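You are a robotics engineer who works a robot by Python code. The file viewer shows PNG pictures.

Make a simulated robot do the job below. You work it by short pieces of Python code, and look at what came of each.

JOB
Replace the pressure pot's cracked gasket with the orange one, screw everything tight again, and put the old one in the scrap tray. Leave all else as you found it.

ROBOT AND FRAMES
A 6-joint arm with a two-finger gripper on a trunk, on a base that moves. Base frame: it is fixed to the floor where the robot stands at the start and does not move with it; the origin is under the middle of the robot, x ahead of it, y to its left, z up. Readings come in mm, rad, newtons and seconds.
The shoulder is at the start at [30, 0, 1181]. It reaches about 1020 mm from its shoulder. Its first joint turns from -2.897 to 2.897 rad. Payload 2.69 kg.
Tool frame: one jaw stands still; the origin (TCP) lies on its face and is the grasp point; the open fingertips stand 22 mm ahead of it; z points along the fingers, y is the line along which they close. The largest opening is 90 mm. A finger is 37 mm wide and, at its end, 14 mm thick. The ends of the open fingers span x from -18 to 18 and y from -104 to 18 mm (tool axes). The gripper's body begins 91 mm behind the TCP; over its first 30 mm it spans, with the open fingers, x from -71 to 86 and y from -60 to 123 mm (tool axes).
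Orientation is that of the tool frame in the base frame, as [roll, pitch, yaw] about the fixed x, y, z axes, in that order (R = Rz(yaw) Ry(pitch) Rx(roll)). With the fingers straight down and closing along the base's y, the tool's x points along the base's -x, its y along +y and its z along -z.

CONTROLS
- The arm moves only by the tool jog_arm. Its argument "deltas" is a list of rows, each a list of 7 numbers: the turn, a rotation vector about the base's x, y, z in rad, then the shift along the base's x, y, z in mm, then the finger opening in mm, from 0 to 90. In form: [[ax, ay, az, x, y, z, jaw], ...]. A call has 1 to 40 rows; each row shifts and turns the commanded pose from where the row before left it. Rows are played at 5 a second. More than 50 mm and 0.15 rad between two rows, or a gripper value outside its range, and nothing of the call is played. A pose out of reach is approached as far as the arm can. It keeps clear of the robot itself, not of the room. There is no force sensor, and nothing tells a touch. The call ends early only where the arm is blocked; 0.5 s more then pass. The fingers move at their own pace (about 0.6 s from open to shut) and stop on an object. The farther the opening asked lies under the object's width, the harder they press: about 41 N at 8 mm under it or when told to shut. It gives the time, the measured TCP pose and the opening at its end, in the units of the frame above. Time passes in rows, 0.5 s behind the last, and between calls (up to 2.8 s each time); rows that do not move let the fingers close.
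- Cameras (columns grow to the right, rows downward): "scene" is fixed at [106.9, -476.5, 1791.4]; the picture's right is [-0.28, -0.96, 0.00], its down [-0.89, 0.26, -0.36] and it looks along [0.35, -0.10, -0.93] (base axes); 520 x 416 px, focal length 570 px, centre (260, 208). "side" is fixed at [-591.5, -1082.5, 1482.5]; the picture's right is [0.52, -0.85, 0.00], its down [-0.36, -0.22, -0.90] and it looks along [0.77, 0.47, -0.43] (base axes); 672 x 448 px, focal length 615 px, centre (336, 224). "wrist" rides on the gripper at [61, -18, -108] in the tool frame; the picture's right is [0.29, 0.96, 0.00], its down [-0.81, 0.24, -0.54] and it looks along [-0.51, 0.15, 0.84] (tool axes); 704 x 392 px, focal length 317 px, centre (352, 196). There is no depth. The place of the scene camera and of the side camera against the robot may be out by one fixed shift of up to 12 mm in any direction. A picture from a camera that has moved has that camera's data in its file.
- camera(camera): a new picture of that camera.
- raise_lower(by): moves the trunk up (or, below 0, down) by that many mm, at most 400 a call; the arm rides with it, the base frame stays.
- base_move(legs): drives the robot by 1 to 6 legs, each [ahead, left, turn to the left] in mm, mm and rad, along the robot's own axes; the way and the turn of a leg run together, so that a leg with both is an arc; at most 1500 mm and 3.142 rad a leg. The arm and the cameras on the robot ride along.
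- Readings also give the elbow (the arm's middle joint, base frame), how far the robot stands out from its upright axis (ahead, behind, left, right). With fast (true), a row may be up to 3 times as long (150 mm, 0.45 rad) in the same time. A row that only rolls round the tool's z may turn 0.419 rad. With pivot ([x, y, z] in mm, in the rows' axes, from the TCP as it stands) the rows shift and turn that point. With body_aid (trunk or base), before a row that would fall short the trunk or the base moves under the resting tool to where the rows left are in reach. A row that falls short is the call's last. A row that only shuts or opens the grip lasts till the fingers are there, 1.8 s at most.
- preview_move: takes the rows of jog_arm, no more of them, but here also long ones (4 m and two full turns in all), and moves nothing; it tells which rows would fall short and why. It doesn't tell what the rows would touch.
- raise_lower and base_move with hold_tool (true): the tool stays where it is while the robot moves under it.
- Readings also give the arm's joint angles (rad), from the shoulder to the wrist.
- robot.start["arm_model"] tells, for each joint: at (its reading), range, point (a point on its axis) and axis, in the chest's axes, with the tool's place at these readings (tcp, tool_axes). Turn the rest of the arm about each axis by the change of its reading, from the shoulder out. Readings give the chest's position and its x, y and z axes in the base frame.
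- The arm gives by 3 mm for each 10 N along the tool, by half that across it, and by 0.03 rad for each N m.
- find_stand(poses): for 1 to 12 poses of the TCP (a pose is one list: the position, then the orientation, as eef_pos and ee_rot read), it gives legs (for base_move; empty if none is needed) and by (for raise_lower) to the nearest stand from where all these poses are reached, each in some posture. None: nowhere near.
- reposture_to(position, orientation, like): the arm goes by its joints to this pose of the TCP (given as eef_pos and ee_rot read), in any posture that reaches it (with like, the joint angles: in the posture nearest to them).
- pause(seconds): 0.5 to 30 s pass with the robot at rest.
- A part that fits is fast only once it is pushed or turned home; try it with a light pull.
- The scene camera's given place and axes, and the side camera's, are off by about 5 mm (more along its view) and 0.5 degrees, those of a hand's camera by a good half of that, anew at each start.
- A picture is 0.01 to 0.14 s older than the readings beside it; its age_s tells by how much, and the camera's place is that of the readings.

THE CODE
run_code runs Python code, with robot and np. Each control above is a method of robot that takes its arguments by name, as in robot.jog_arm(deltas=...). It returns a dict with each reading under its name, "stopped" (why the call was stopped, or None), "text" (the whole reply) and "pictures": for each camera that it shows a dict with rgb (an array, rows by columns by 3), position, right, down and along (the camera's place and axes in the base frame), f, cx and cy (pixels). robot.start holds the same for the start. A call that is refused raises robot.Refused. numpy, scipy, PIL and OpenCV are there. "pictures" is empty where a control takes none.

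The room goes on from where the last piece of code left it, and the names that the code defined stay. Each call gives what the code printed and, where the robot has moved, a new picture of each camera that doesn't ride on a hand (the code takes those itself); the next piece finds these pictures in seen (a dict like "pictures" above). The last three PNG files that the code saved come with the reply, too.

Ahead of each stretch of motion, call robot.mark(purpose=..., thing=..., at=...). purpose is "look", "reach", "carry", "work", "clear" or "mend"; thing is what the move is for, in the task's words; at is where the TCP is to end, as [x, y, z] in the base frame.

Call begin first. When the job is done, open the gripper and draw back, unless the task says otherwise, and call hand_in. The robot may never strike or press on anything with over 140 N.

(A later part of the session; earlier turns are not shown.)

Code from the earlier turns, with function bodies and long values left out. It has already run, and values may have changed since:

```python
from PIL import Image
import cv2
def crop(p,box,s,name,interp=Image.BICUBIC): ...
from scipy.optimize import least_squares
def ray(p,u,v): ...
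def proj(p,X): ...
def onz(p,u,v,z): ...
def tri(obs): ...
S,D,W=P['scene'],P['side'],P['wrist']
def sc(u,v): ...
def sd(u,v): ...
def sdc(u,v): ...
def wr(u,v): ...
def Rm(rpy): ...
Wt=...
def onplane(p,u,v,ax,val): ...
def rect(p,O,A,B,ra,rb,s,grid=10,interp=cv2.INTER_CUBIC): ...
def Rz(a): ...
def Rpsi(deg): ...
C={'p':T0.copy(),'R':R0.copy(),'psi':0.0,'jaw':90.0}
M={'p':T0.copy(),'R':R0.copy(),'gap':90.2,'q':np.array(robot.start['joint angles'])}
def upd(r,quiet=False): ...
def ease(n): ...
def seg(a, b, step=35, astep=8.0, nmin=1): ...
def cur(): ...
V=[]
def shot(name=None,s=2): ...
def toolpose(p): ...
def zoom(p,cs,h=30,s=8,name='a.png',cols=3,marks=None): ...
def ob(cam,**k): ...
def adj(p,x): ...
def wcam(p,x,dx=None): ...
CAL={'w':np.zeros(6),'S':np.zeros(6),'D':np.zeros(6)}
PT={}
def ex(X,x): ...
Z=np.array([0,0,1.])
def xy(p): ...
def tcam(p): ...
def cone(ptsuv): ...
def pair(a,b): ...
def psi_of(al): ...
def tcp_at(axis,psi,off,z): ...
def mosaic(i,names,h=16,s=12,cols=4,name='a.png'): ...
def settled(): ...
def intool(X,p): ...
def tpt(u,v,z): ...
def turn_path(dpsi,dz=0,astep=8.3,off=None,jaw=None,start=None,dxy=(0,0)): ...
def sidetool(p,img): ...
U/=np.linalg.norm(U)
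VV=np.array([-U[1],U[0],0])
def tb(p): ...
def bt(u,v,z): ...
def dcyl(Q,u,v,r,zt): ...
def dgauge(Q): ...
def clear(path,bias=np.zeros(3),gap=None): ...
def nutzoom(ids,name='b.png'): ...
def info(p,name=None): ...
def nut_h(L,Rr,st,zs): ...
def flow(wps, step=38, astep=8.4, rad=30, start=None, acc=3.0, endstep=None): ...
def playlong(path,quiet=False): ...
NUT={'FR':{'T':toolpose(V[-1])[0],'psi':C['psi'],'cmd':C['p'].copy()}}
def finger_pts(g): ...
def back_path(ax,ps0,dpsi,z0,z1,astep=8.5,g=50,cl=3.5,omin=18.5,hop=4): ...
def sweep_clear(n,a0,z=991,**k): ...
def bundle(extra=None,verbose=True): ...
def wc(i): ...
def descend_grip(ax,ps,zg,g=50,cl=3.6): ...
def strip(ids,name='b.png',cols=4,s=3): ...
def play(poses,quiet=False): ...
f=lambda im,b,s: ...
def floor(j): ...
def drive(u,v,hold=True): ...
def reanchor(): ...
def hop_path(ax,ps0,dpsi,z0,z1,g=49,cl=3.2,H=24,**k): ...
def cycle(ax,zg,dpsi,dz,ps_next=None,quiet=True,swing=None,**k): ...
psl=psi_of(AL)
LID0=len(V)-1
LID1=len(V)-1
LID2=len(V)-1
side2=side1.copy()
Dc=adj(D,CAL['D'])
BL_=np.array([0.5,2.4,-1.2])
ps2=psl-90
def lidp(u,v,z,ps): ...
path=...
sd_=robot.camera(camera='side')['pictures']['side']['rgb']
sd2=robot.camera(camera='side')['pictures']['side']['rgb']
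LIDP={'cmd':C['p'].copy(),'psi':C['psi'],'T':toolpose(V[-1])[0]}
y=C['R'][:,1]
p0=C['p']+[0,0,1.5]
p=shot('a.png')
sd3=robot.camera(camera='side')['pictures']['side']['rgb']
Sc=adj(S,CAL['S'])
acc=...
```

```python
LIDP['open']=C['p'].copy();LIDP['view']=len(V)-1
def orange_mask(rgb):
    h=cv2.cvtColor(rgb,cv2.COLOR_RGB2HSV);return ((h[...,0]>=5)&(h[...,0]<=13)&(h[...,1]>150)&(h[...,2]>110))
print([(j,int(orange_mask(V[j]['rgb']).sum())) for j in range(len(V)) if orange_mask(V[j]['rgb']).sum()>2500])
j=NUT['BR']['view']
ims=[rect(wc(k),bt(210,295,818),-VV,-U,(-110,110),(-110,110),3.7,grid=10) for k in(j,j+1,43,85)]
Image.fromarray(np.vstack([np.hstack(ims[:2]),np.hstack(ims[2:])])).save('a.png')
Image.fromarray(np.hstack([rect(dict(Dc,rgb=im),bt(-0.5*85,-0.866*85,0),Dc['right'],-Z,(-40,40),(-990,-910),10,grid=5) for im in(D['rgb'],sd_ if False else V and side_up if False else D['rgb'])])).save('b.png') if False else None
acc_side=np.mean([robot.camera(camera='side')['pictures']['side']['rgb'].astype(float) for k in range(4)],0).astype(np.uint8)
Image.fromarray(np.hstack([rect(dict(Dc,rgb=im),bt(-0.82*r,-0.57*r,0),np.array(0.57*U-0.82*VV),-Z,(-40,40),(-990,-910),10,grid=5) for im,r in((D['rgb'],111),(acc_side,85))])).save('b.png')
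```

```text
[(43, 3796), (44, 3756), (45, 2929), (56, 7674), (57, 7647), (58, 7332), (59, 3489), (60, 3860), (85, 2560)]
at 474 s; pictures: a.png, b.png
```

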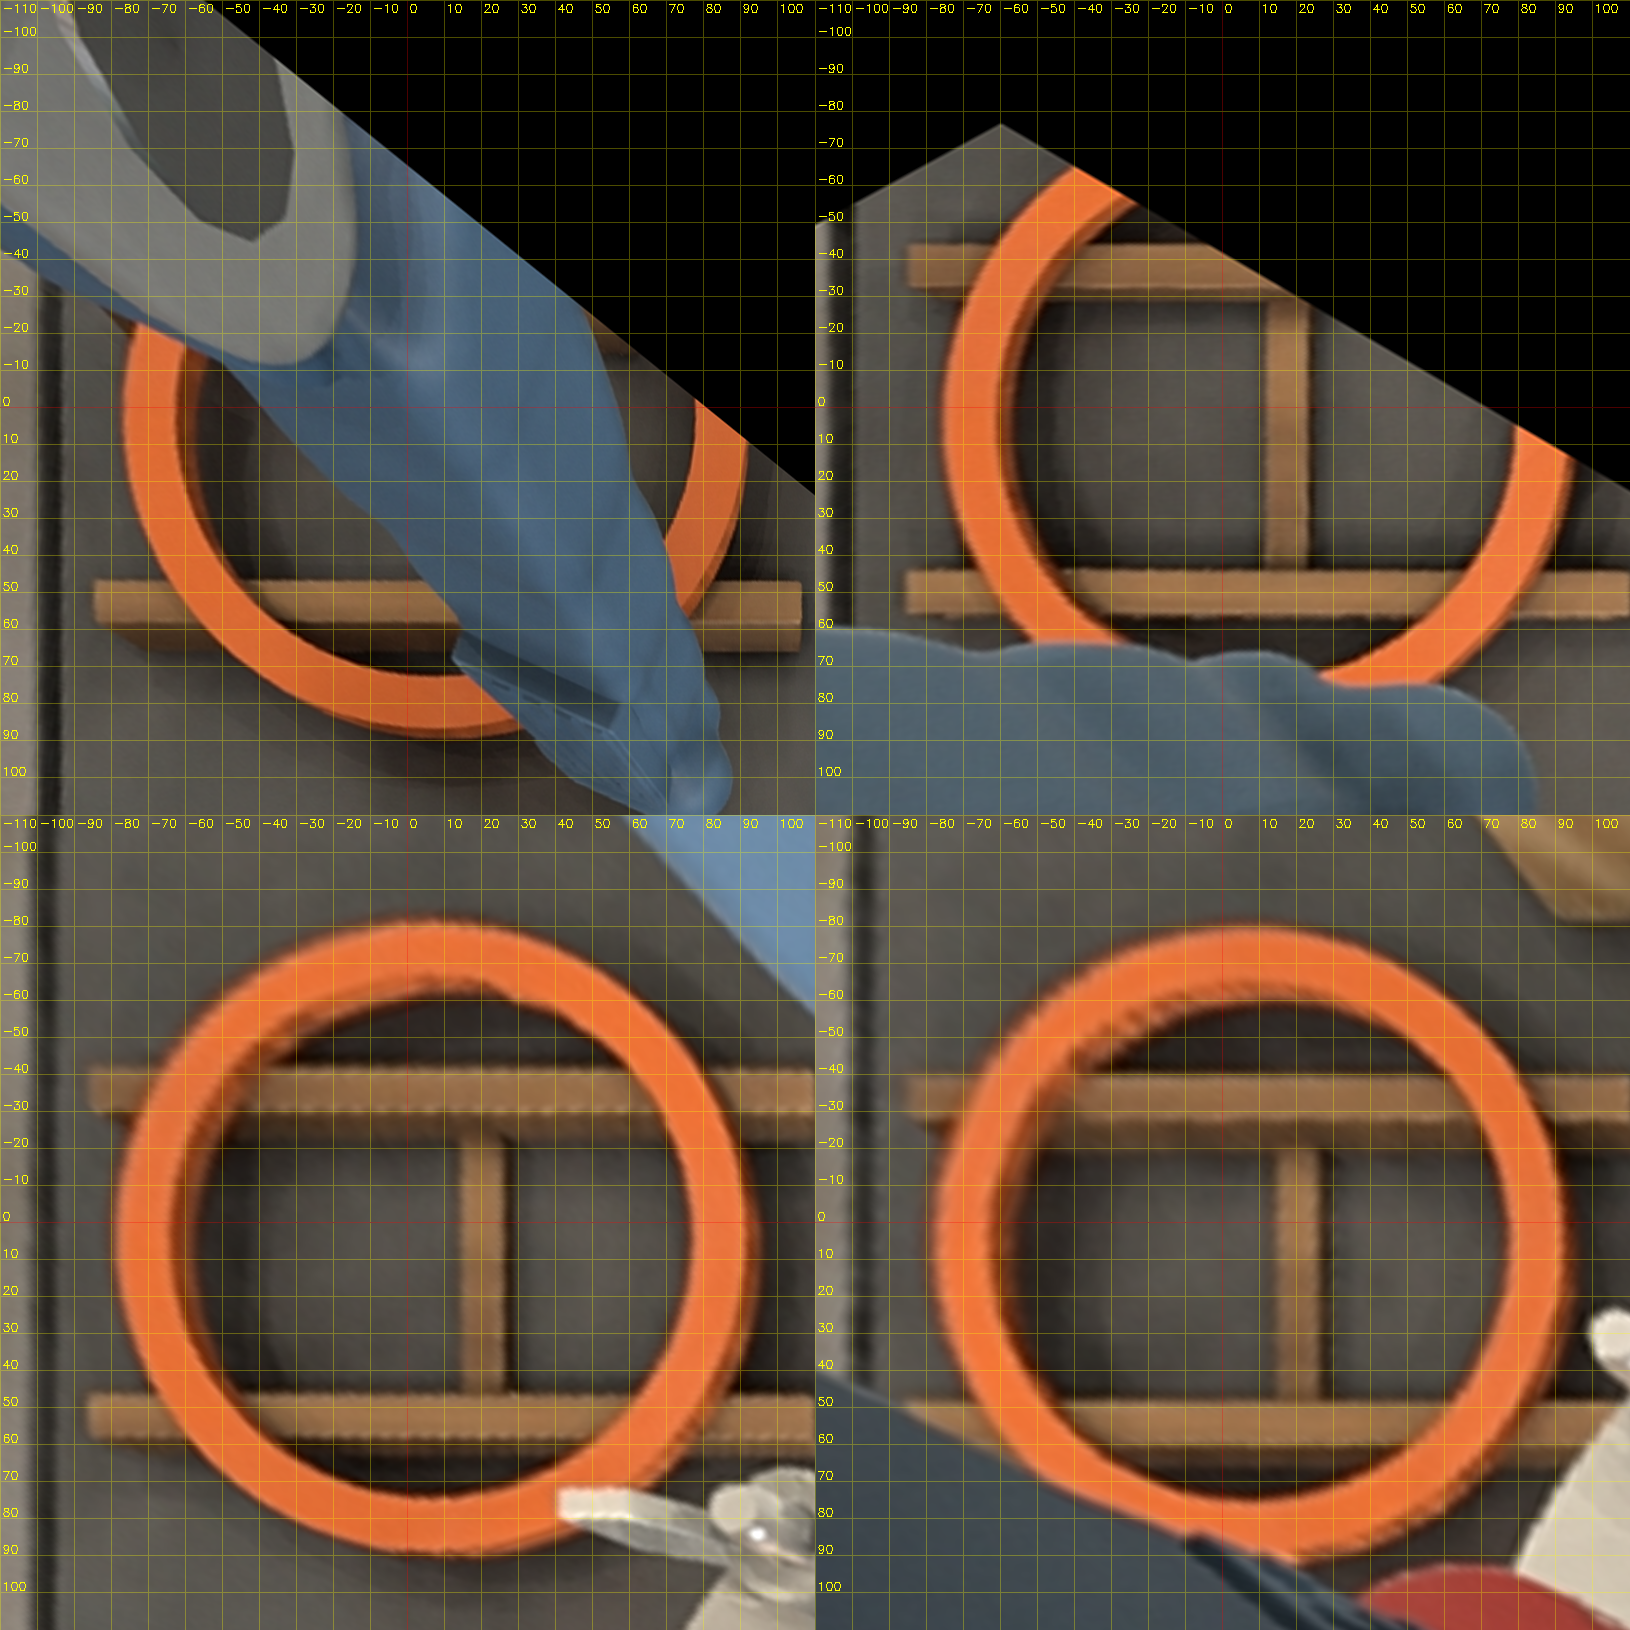

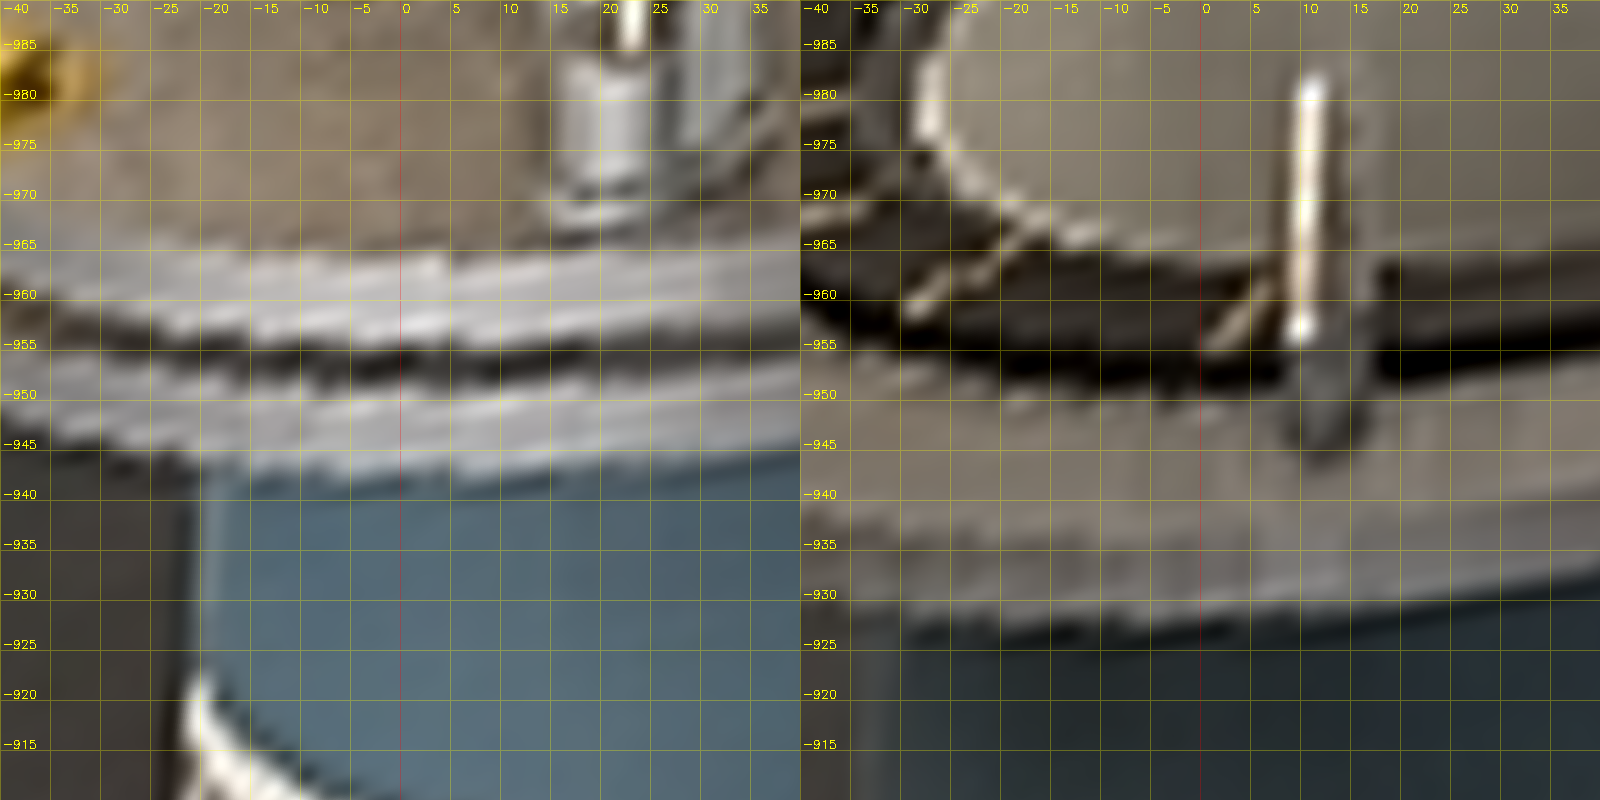

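```python
sc=robot.camera(camera='scene')['pictures']['scene'];sd=robot.camera(camera='side')['pictures']['side']
Image.fromarray(sc['rgb']).resize((1560,1248),Image.LANCZOS).save('a.png')
Image.fromarray(sd['rgb']).resize((1344,896),Image.LANCZOS).save('b.png')
shot('c.png')
print(PT)
print(M['r']['text'])
```

```text
{'BLb': array([ 416.56, -373.72,  987.76]), 'BRa': array([ 377.4, -466.1,  987.7]), 'BRb': array([ 364.94, -496.23,  987.55]), 'FLa': array([ 308.76, -290.55,  985.69]), 'FLb': array([ 293.9 , -322.01,  987.67]), 'FRa': array([ 254.64, -414.49,  988.08]), 'FRb': array([ 242.  , -444.53,  987.86]), 'blue': array([ 315.48, -442.02, 1023.79]), 'clamp': array([ 297.77, -484.59,  804.04]), 'h1': array([ 398.27, -620.99,  802.76]), 'h2': array([ 323.88, -589.92,  802.21]), 'h3': array([ 225.98, -820.18,  802.6 ]), 'hub': array([ 380.52, -413.07, 1008.42]), 'knob': array([ 335.93, -394.1 ,  999.78]), 'peg': array([ 355.69, -673.82,  816.39]), 'pin': array([ 245.39, -356.44,  969.55]), 'red': array([ 357.07, -346.22, 1025.93]), 'sBL': array([ 422.9 , -358.64,  986.26]), 'sBR': array([ 371.29, -481.24,  986.28]), 'sFL': array([ 300.29, -307.08,  986.31]), 'sFR': array([ 248.68, -429.66,  986.25]), 't1': array([ 627.57, -771.71,  828.19]), 't2': array([ 433.47, -686.93,  828.32]), 't3': array([ 349.93, -882.28,  831.94]), 't4': array([ 541.14, -965.27,  832.52]), 'tc': array([  705.75, -1053.14,   794.9 ]), 'tube': array([ 293.63, -821.53,  848.72]), 'yel': array([ 285.26, -373.06,  997.98])}
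clock: 473.9
eef_pos: [116.9, -637.2, 840.7]
ee_rot: [-3.133, 0.003, 2.063]
finger_gap: 33.2
joint angles: [1.073, 0.782, 0.0, 2.175, -0.04, 0.18, 0.052]
elbow: [63.0, -539.1, 1442.6]
joints allow a turn about the tool's z of: [2.967, -2.967]
trunk travel left (down, up): [-250.0, 290.0]
robot x, y, heading: [-116.6, -263.2, 0.006]
stands out: [380.0, 270.0, 270.0, 431.0]
chest position: [-116.6, -267.6, 1181.2]
chest axes: [[1.0, 0.0076, -0.0017], [-0.0076, 1.0, 0.0024], [0.0017, -0.0024, 1.0]]
at 474 s; pictures: a.png, b.png, c.png
```

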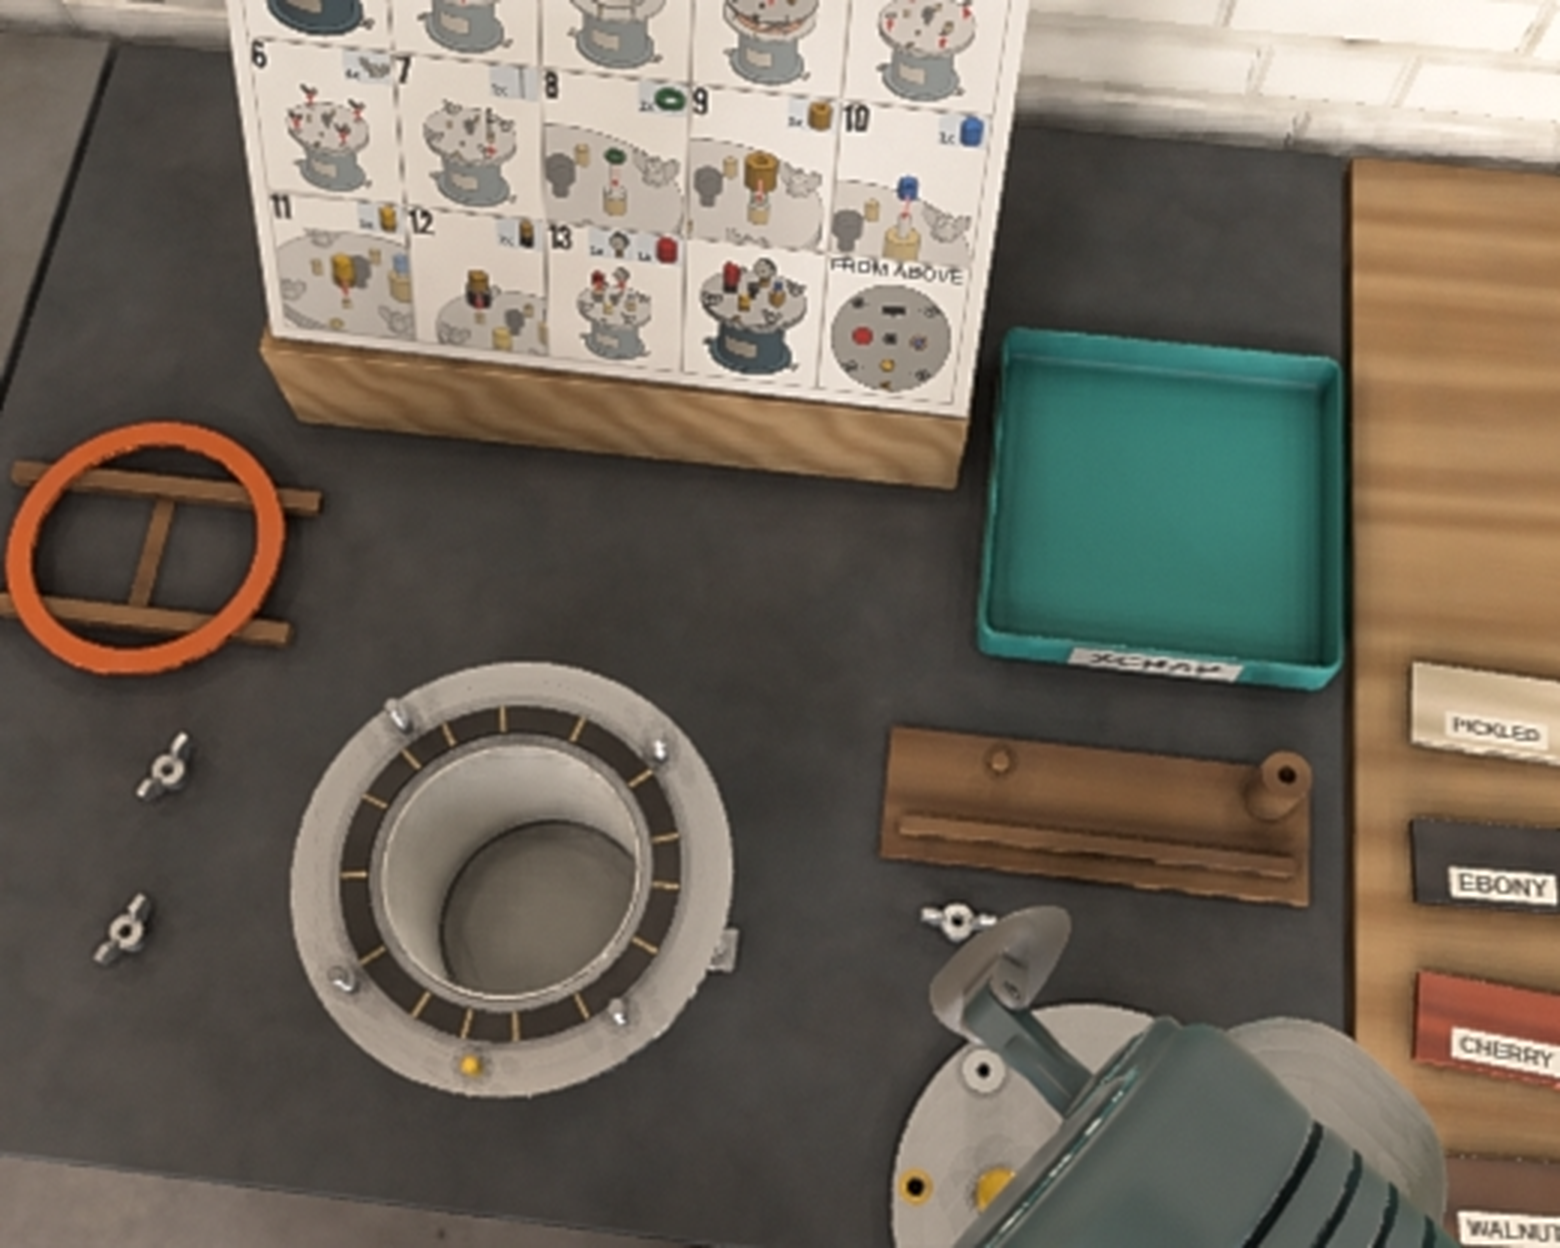

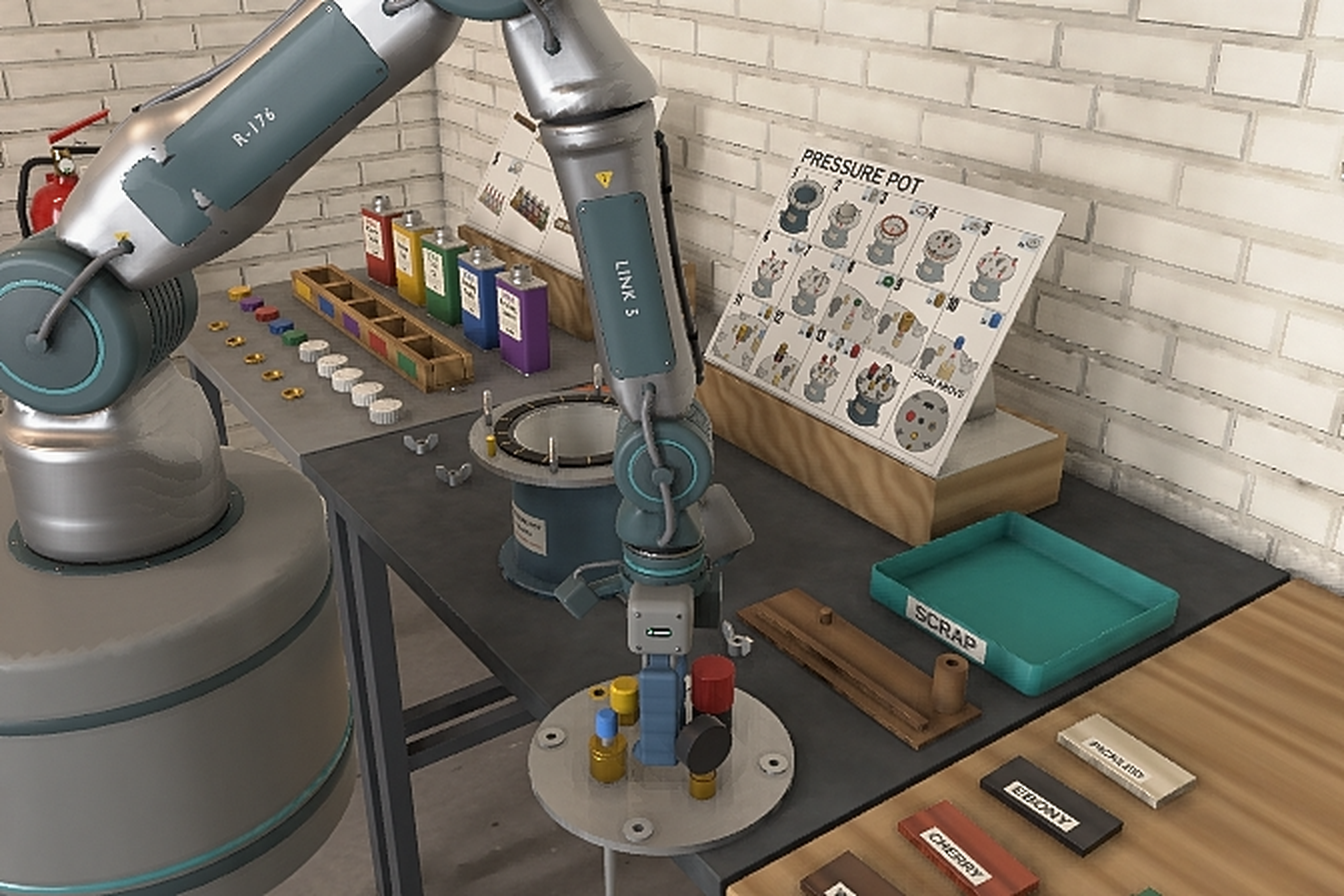

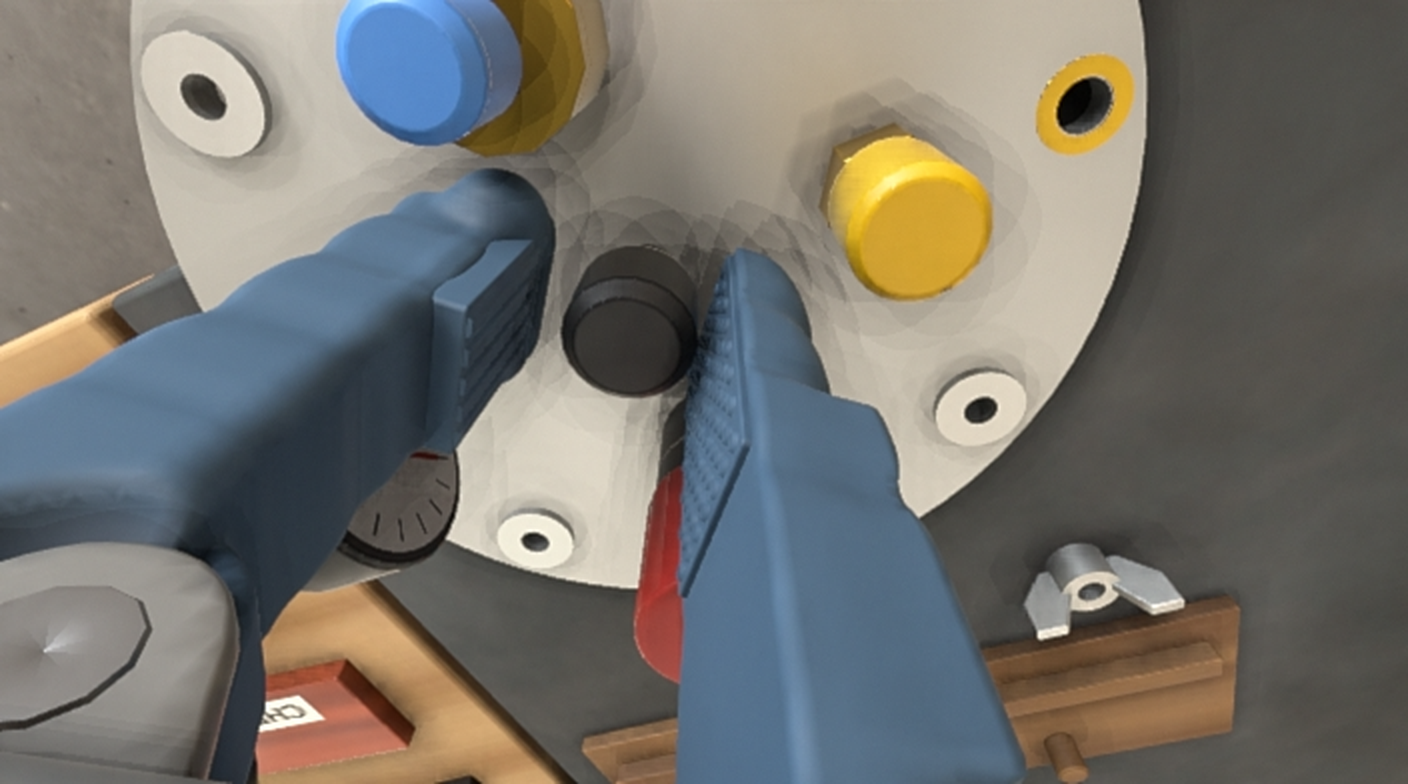

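```python
print([(i,V[i]['gap']) for i in range(len(V))])
gs={}
for i,v in enumerate(V): gs.setdefault(int(round(v['gap']/3)),[]).append(i)
print(gs)
sel=[g[-1] for k,g in sorted(gs.items())]
tiles=[f(V[i]['rgb'],(100,50,420,250),3) for i in sel][:6]
for t,i in zip(tiles,sel): cv2.putText(t,'%d gap %.1f'%(i,V[i]['gap']),(10,30),0,1,(255,0,0),2)
while len(tiles)%2: tiles.append(tiles[0]*0)
Image.fromarray(np.vstack([np.hstack(tiles[i:i+2]) for i in range(0,len(tiles),2)])).save('a.png')
crop(sd,(220,170,340,260),12,'b.png')
print(LID0,LID1,LID2)
Image.fromarray(np.vstack([np.hstack([V[i]['rgb'] for i in r_]) for r_ in ((88,89),(90,91),(92,93))])).save('c.png')
```

```text
[(0, 90.2), (1, 69.9), (2, 33.6), (3, 51.6), (4, 51.6), (5, 51.6), (6, 51.6), (7, 40.3), (8, 40.3), (9, 40.3), (10, 50.3), (11, 40.5), (12, 40.5), (13, 40.5), (14, 40.5), (15, 40.5), (16, 40.0), (17, 39.5), (18, 40.2), (19, 40.2), (20, 40.2), (21, 40.2), (22, 50.5), (23, 40.3), (24, 40.3), (25, 40.3), (26, 40.3), (27, 40.3), (28, 50.4), (29, 50.4), (30, 40.5), (31, 40.5), (32, 40.5), (33, 40.5), (34, 39.1), (35, 40.5), (36, 40.5), (37, 40.5), (38, 39.1), (39, 39.1), (40, 39.1), (41, 50.4), (42, 50.4), (43, 50.4), (44, 48.2), (45, 40.5), (46, 40.5), (47, 40.5), (48, 40.5), (49, 40.5), (50, 40.5), (51, 40.5), (52, 40.5), (53, 40.5), (54, 40.5), (55, 40.5), (56, 40.5), (57, 40.5), (58, 49.4), (59, 48.2), (60, 48.2), (61, 48.2), (62, 48.2), (63, 40.5), (64, 40.5), (65, 40.5), (66, 40.5), (67, 40.5), (68, 40.5), (69, 40.5), (70, 40.5), (71, 40.5), (72, 40.5), (73, 40.5), (74, 40.5), (75, 40.5), (76, 40.5), (77, 40.5), (78, 40.5), (79, 40.5), (80, 40.5), (81, 40.5), (82, 40.5), (83, 50.5), (84, 34.0), (85, 34.0), (86, 34.0), (87, 25.4), (88, 25.4), (89, 25.4), (90, 25.4), (91, 25.4), (92, 25.4), (93, 25.4), (94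, 33.2), (95, 33.2)]
{30: [0], 23: [1], 11: [2, 84, 85, 86, 94, 95], 17: [3, 4, 5, 6, 10, 22, 28, 29, 41, 42, 43, 83], 13: [7, 8, 9, 16, 17, 18, 19, 20, 21, 23, 24, 25, 26, 27, 34, 38, 39, 40], 14: [11, 12, 13, 14, 15, 30, 31, 32, 33, 35, 36, 37, 45, 46, 47, 48, 49, 50, 51, 52, 53, 54, 55, 56, 57, 63, 64, 65, 66, 67, 68, 69, 70, 71, 72, 73, 74, 75, 76, 77, 78, 79, 80, 81, 82], 16: [44, 58, 59, 60, 61, 62], 8: [87, 88, 89, 90, 91, 92, 93]}
87 89 90
at 474 s; pictures: a.png, b.png, c.png
```

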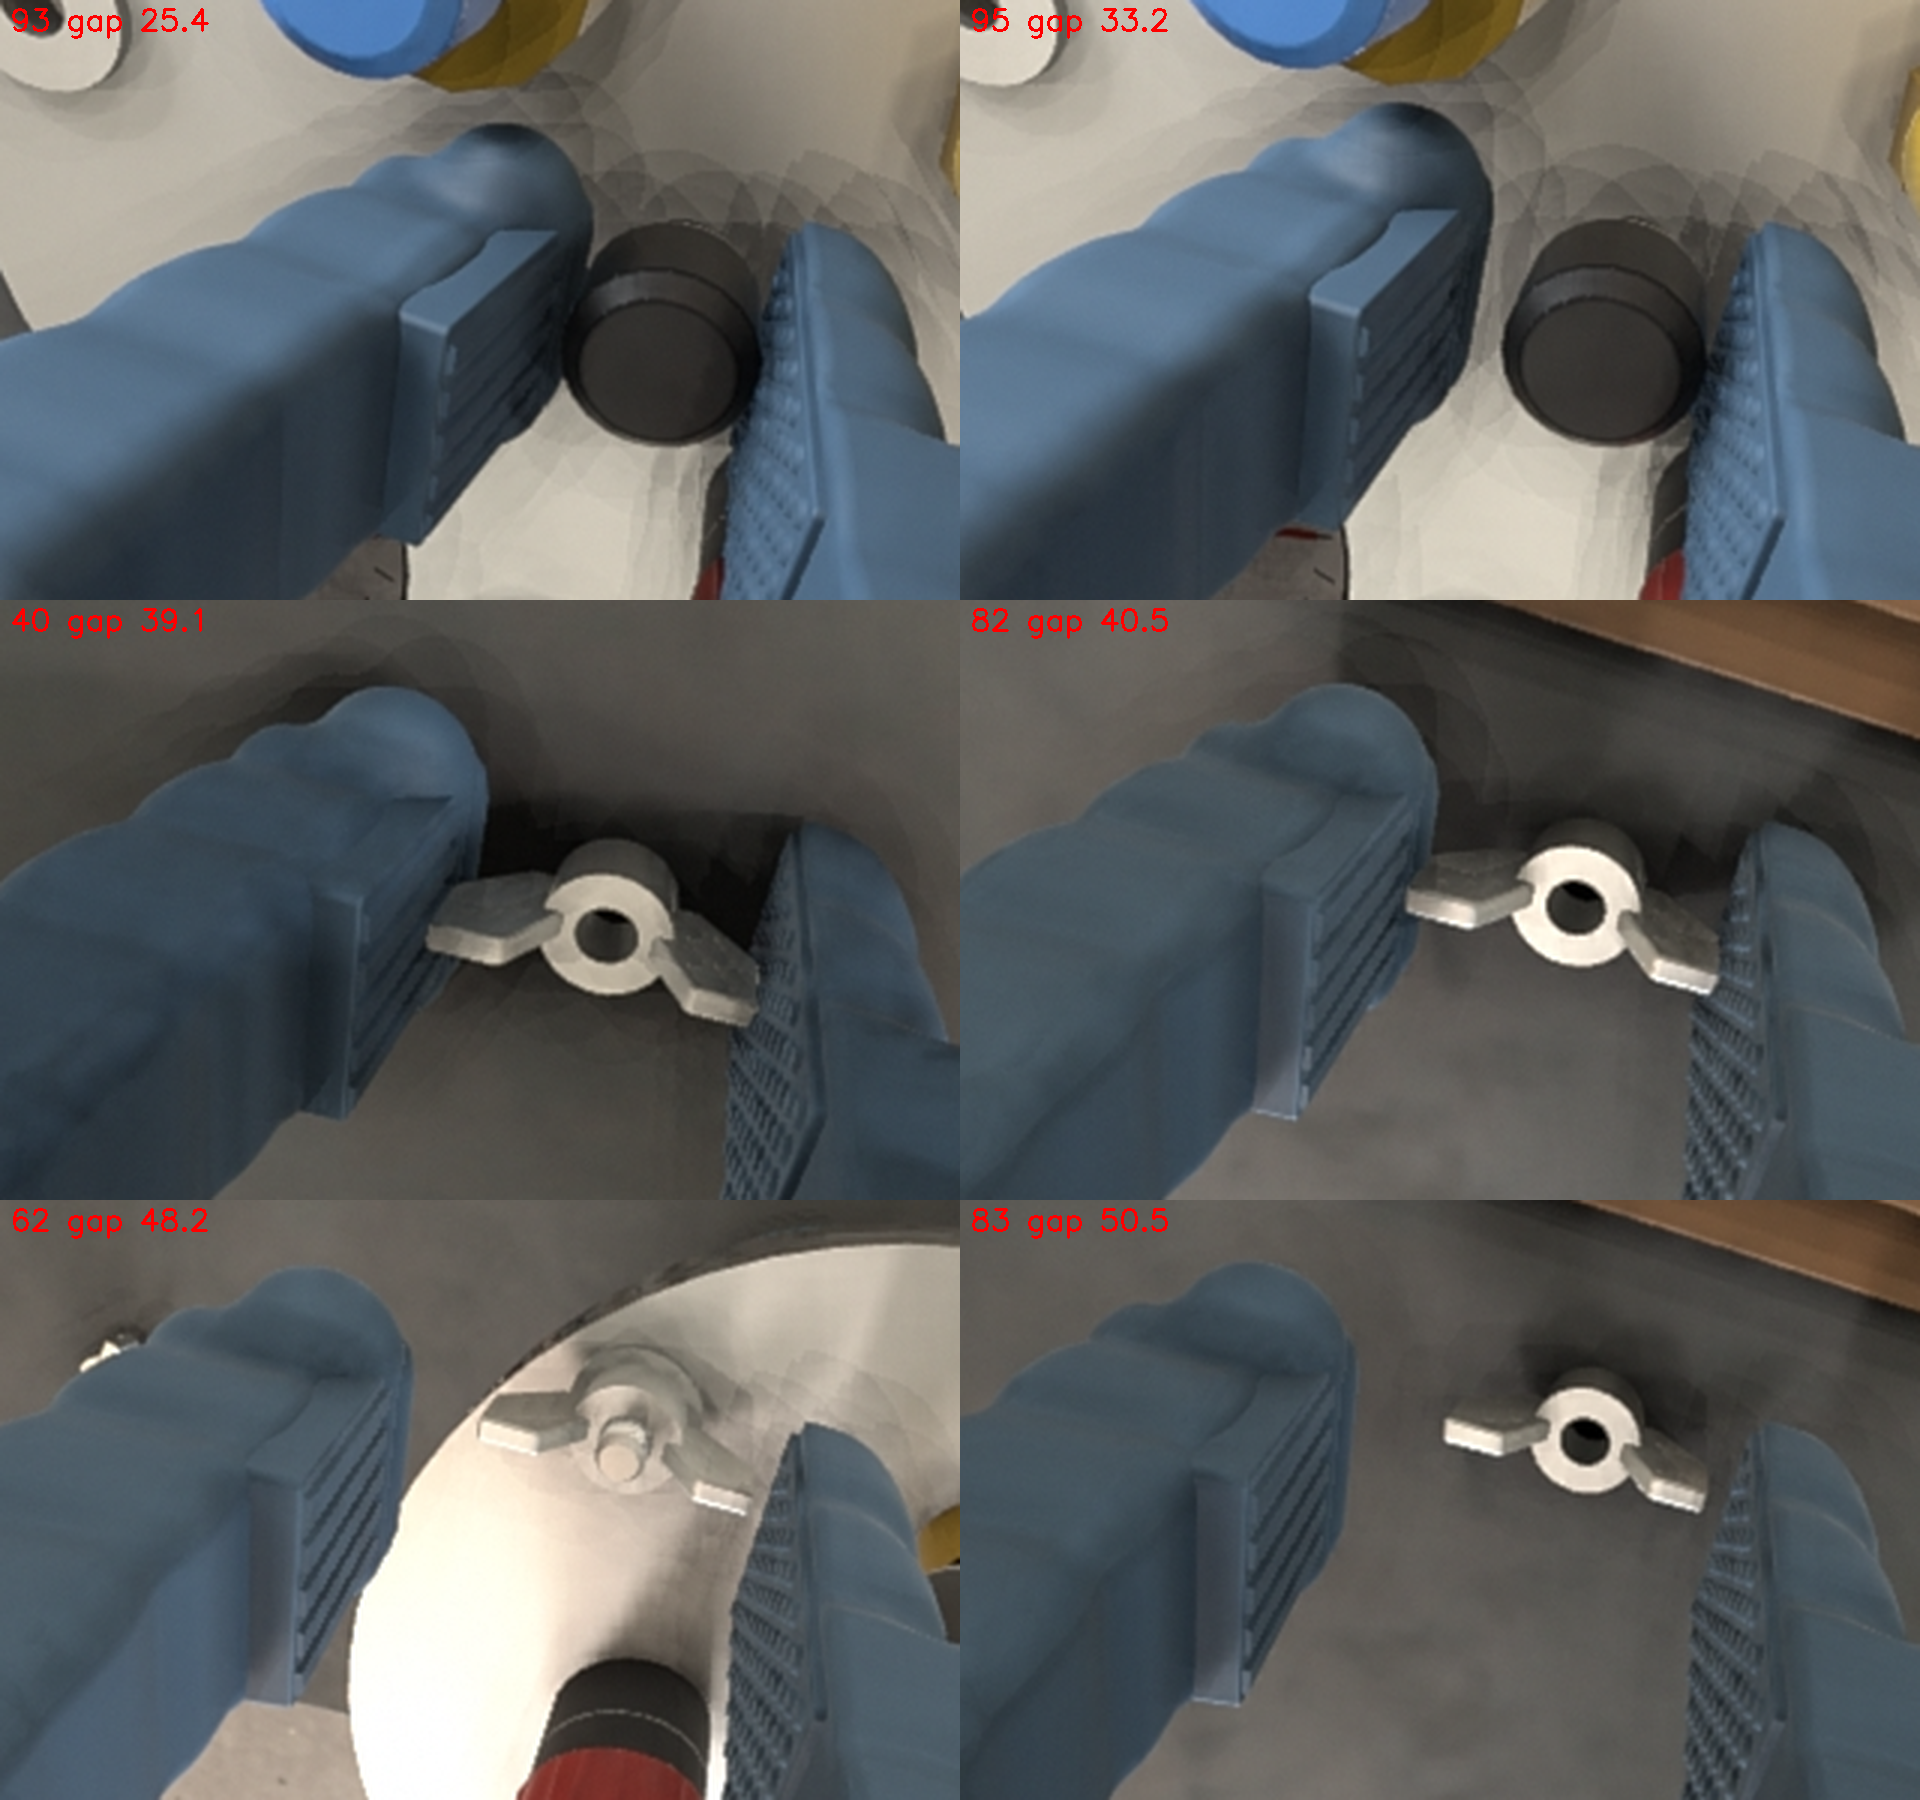

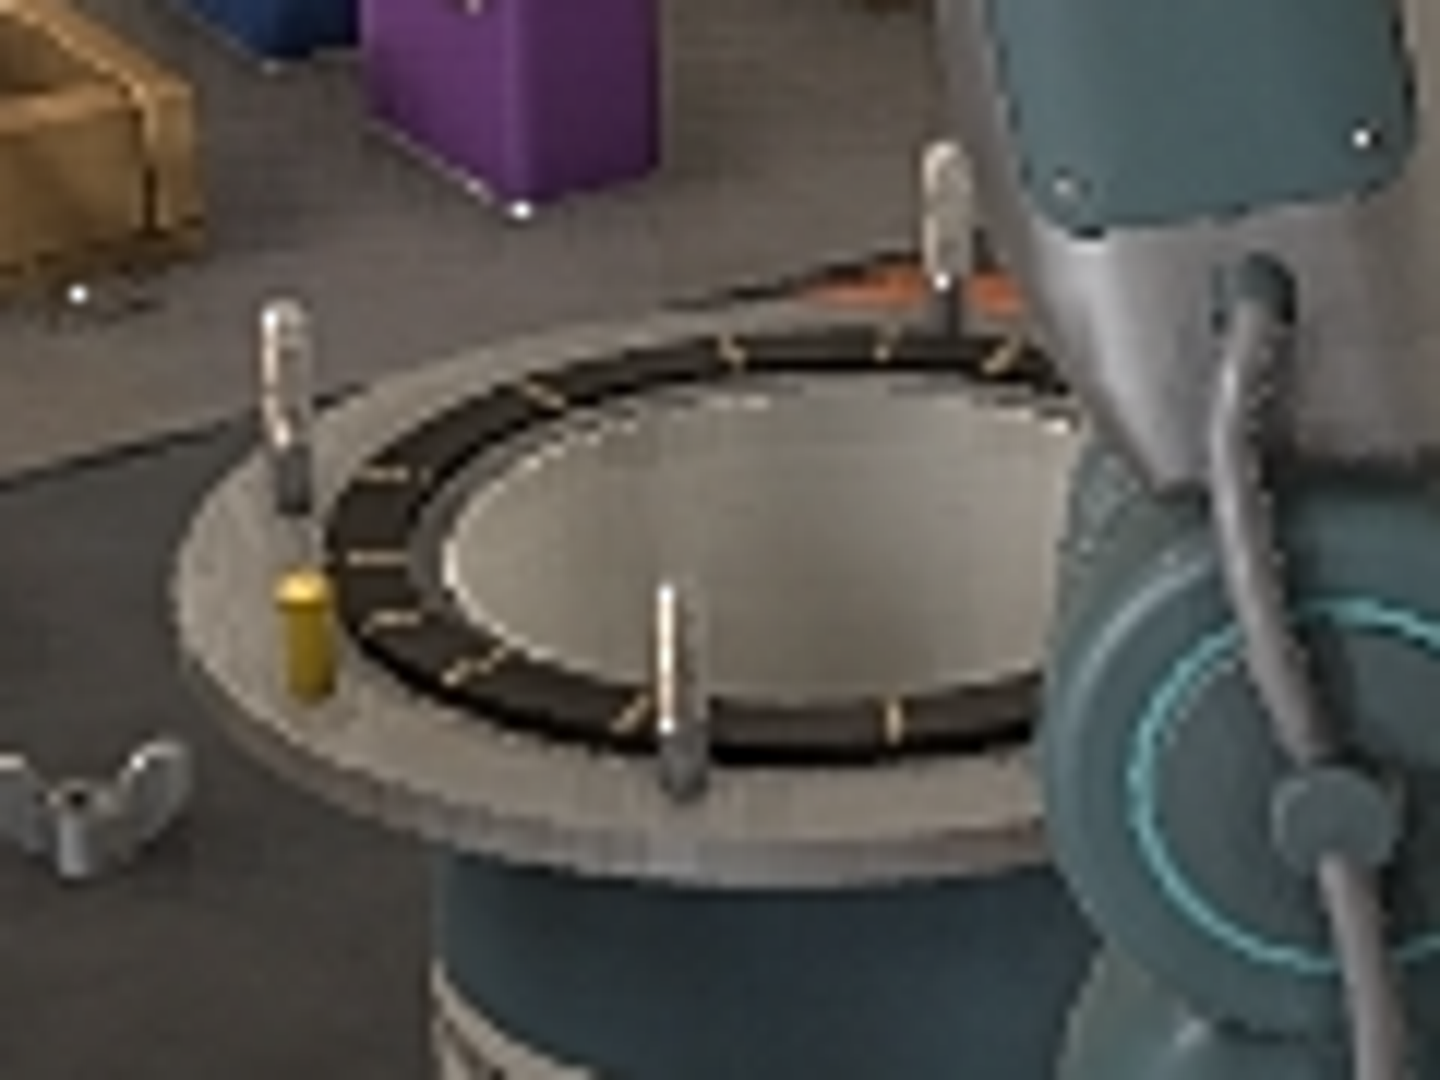

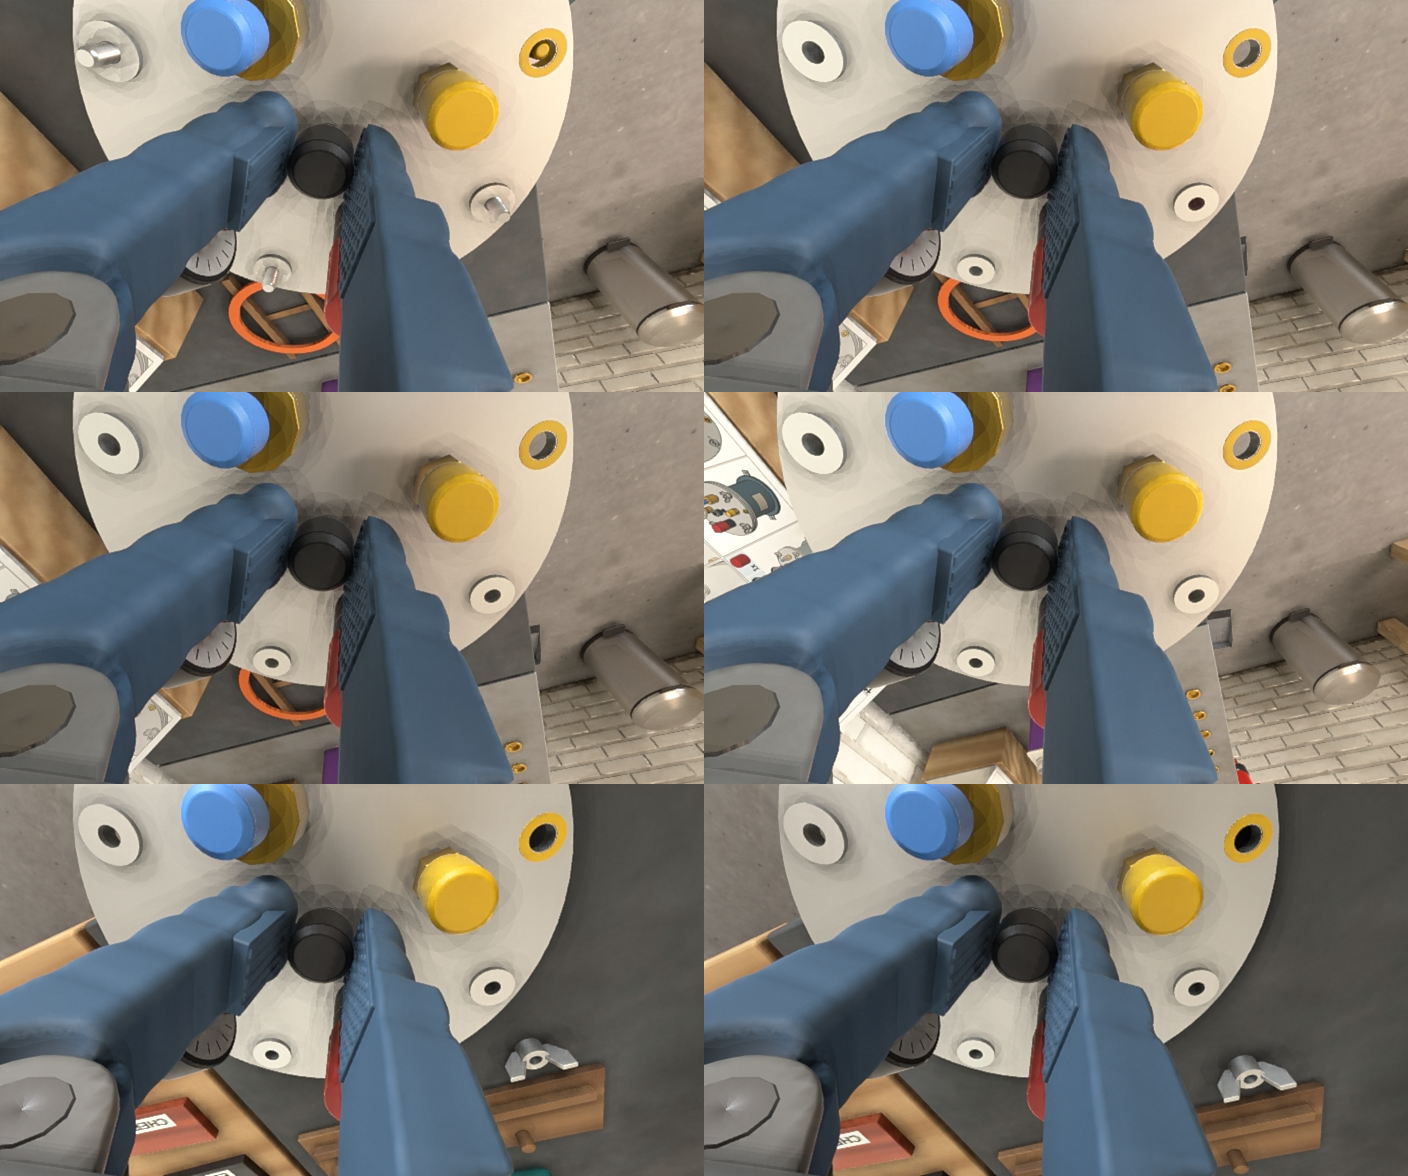

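```python
from scipy.ndimage import map_coordinates,gaussian_filter
Wc=adj(Wt,CAL['w'])
def barc(g,x):
    xs,r,yh,zh,L=x[:5]
    y=-(g+x[5])-r
    return np.array([xs,y,zh+np.sqrt(L*L-(y-yh)**2)])
def sil(c,r,ang):
    d=c-Wc['position'];D_=np.linalg.norm(d);d=d/D_
    e1=Wc['right']-d*(Wc['right']@d);e1/=np.linalg.norm(e1);e2=np.cross(d,e1)
    s=r/D_
    P=Wc['position']+D_*(np.sqrt(1-s*s)*d+s*(np.cos(ang)[:,None]*e1+np.sin(ang)[:,None]*e2))
    return proj(Wc,P)
x0=np.array([13,9.3,-47,-87,93.5,0.9])
ids=[0,1,83,62,82,40,95,93,2,10]
ED={}
tiles=[]
for i in ids:
    im=V[i]['rgb'].astype(float);b=(im[...,2]-im[...,0])/(im.sum(2)+30)
    c=barc(V[i]['gap'],x0);c2=proj(Wc,c)
    ang=np.radians(np.arange(-130,-5,8));P=sil(c,9.3,ang);E=[]
    for p in P:
        n=(p-c2)/np.linalg.norm(p-c2);t=np.arange(-8,8,0.1);Q=p+t[:,None]*n
        ch=np.stack([map_coordinates(im[...,k],[Q[:,1]-.5,Q[:,0]-.5],order=1,mode='nearest') for k in range(3)],1)
        val=gaussian_filter(ch[:,2]-ch[:,0],4)
        k=np.argmin(np.gradient(val));E.append(Q[k])
    ED[i]=np.array(E)
    tiles.append(zoom(V[i],[c2],h=40,s=5,cols=1,name=None,marks=list(ED[i])))
Image.fromarray(np.vstack([np.hstack(tiles[:5]),np.hstack(tiles[5:])])).save('a.png')
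def res(x):
    o=[]
    for i in ids:
        c=barc(V[i]['gap'],x)
        for e in ED[i]:
            O,d=ray(Wc,*e);d=d/np.linalg.norm(d);w=c-O
            o.append(np.linalg.norm(w-d*(w@d))-x[1])
    return np.r_[np.array(o)/0.25,(x[5]-0.5)/1.0]
s=least_squares(res,x0,loss='soft_l1');print(s.x,np.sqrt(np.diag(np.linalg.inv(s.jac.T@s.jac))),np.sqrt((s.fun**2).mean())*0.25)
for g in(90,50,40,25,20,15): print(g,barc(g,s.x))
BARX=s.x
print('fixed tip corner',onplane(Wc,367.5,125.5,1,0),onplane(Wc,367.5,125.5,0,18))
Sc_=dict(Sc);Dc_=dict(Dc)
T,R=toolpose(V[-1])
X=tri([(Sc,1000/3,965/3),(Dc,728/2,520/2)]);print(X,R.T@(X[0]-T))
```

```text
code74:6: RuntimeWarning: invalid value encountered in sqrt
  return np.array([xs,y,zh+np.sqrt(L*L-(y-yh)**2)])
[ 10.21   9.9  -48.35 -90.27 101.62   2.46] [0.28 0.16 1.12 3.74 3.81 0.19] 0.624570163773718
90 [  10.21 -102.36   -4.19]
50 [ 10.21 -62.36  10.38]
40 [ 10.21 -52.36  11.27]
25 [ 10.21 -37.36  10.76]
20 [ 10.21 -32.36  10.09]
15 [ 10.21 -27.36   9.16]
fixed tip corner [18.23  0.   11.37] [18.    0.1  12.06]
(array([ 228.26, -620.16,  959.43]), [array([ 4.3, -5.9]), array([-6. ,  1.3])]) [ -39.68  106.5  -120.37]
at 474 s; pictures: a.png
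```

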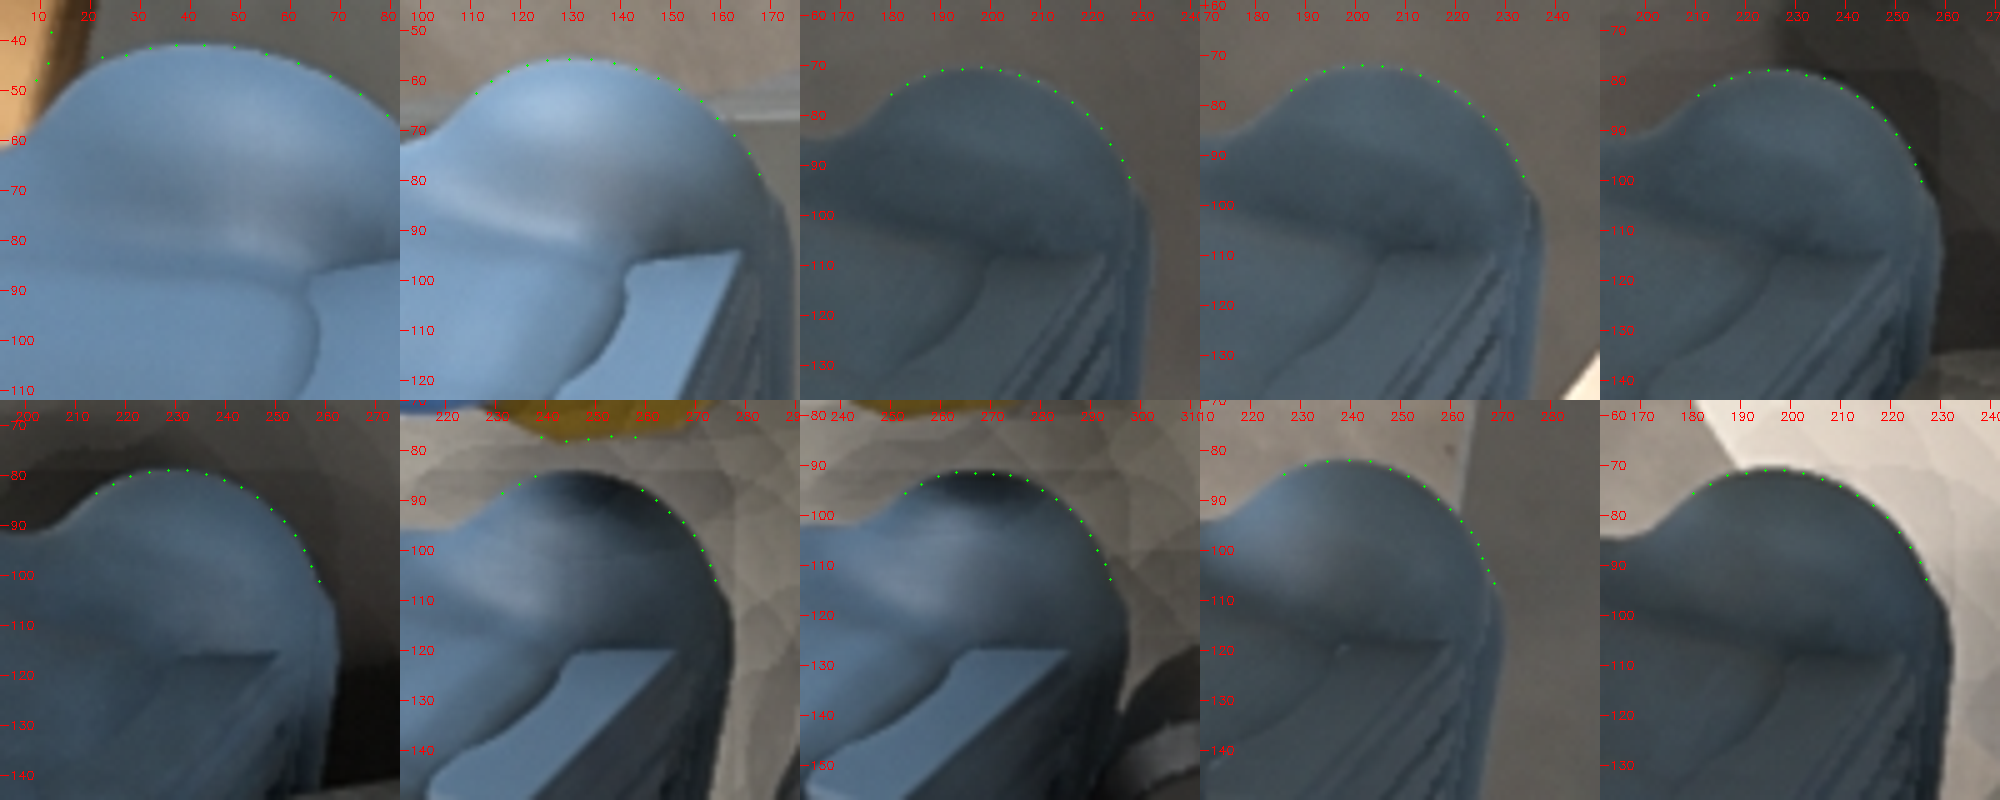

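```python
def pol(r,th,z,c=(0,0)): return bt(c[0]+r*np.cos(np.radians(th)),c[1]+r*np.sin(np.radians(th)),z)
TH=157.5;psg=psi_of(TH)-360;print(psg)
robot.mark(purpose='reach',thing='cracked gasket',at=[float(x) for x in pol(66,TH,972)])
p0=C['p'].copy();ps0=C['psi']
path=flow([(p0+[0,0,95],ps0,33),(bt(-100,-200,1035),ps0-28,29),(pol(66,TH,1020)-[0.5,2,0],psg,26)],step=36,astep=7,rad=[25,50])
for q in path: print(tb(q[0]),round(q[1],1),round(q[2],1))
play(path)
shot('c.png');info(V[-1])
sd=robot.camera(camera='side')['pictures']['side']
c=proj(Dc,M['p']);print(c)
crop(sd,(int(c[0])-45,int(c[1])-60,int(c[0])+45,int(c[1])+45),12,'b.png')
```

```text
-135.22984458486644
[-108.82 -310.34  852.43] -61.7 33.0
[-108.82 -310.34  874.96] -61.7 33.0
[-108.82 -310.34  908.76] -61.7 33.0
[-108.15 -301.93  940.94] -63.9 32.7
[-106.26 -278.31  964.86] -69.9 31.8
[-104.25 -253.18  987.37] -76.2 30.9
[-102.13 -227.7  1009.37] -82.7 30.0
[ -98.95 -199.85 1024.78] -89.2 29.2
[ -94.54 -169.84 1031.53] -95.8 28.6
[ -89.07 -137.97 1030.83] -102.4 28.2
[ -83.39 -105.74 1028.67] -108.9 27.7
[ -77.71  -73.5  1026.5 ] -115.5 27.3
[ -72.03  -41.26 1024.33] -122.1 26.9
[ -66.35   -9.02 1022.17] -128.7 26.4
[ -62.56   12.47 1020.72] -133.0 26.1
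[ -60.66   23.22 1020.  ] -135.2 26.0
t477.8 pos [ 289.9 -346.4 1020.4] psi -135.2 err [1.09 2.94 0.43] rot err(deg) [ 0.02  0.02 -0.06] gap 26.8 q1 0.22 q7 2.15 
   settled [ 290.76 -346.71 1018.76] err [ 1.95  2.64 -1.21] yaw err 0.06 
[254.27 186.54]
at 478 s; pictures: scene, side, c.png, b.png
```

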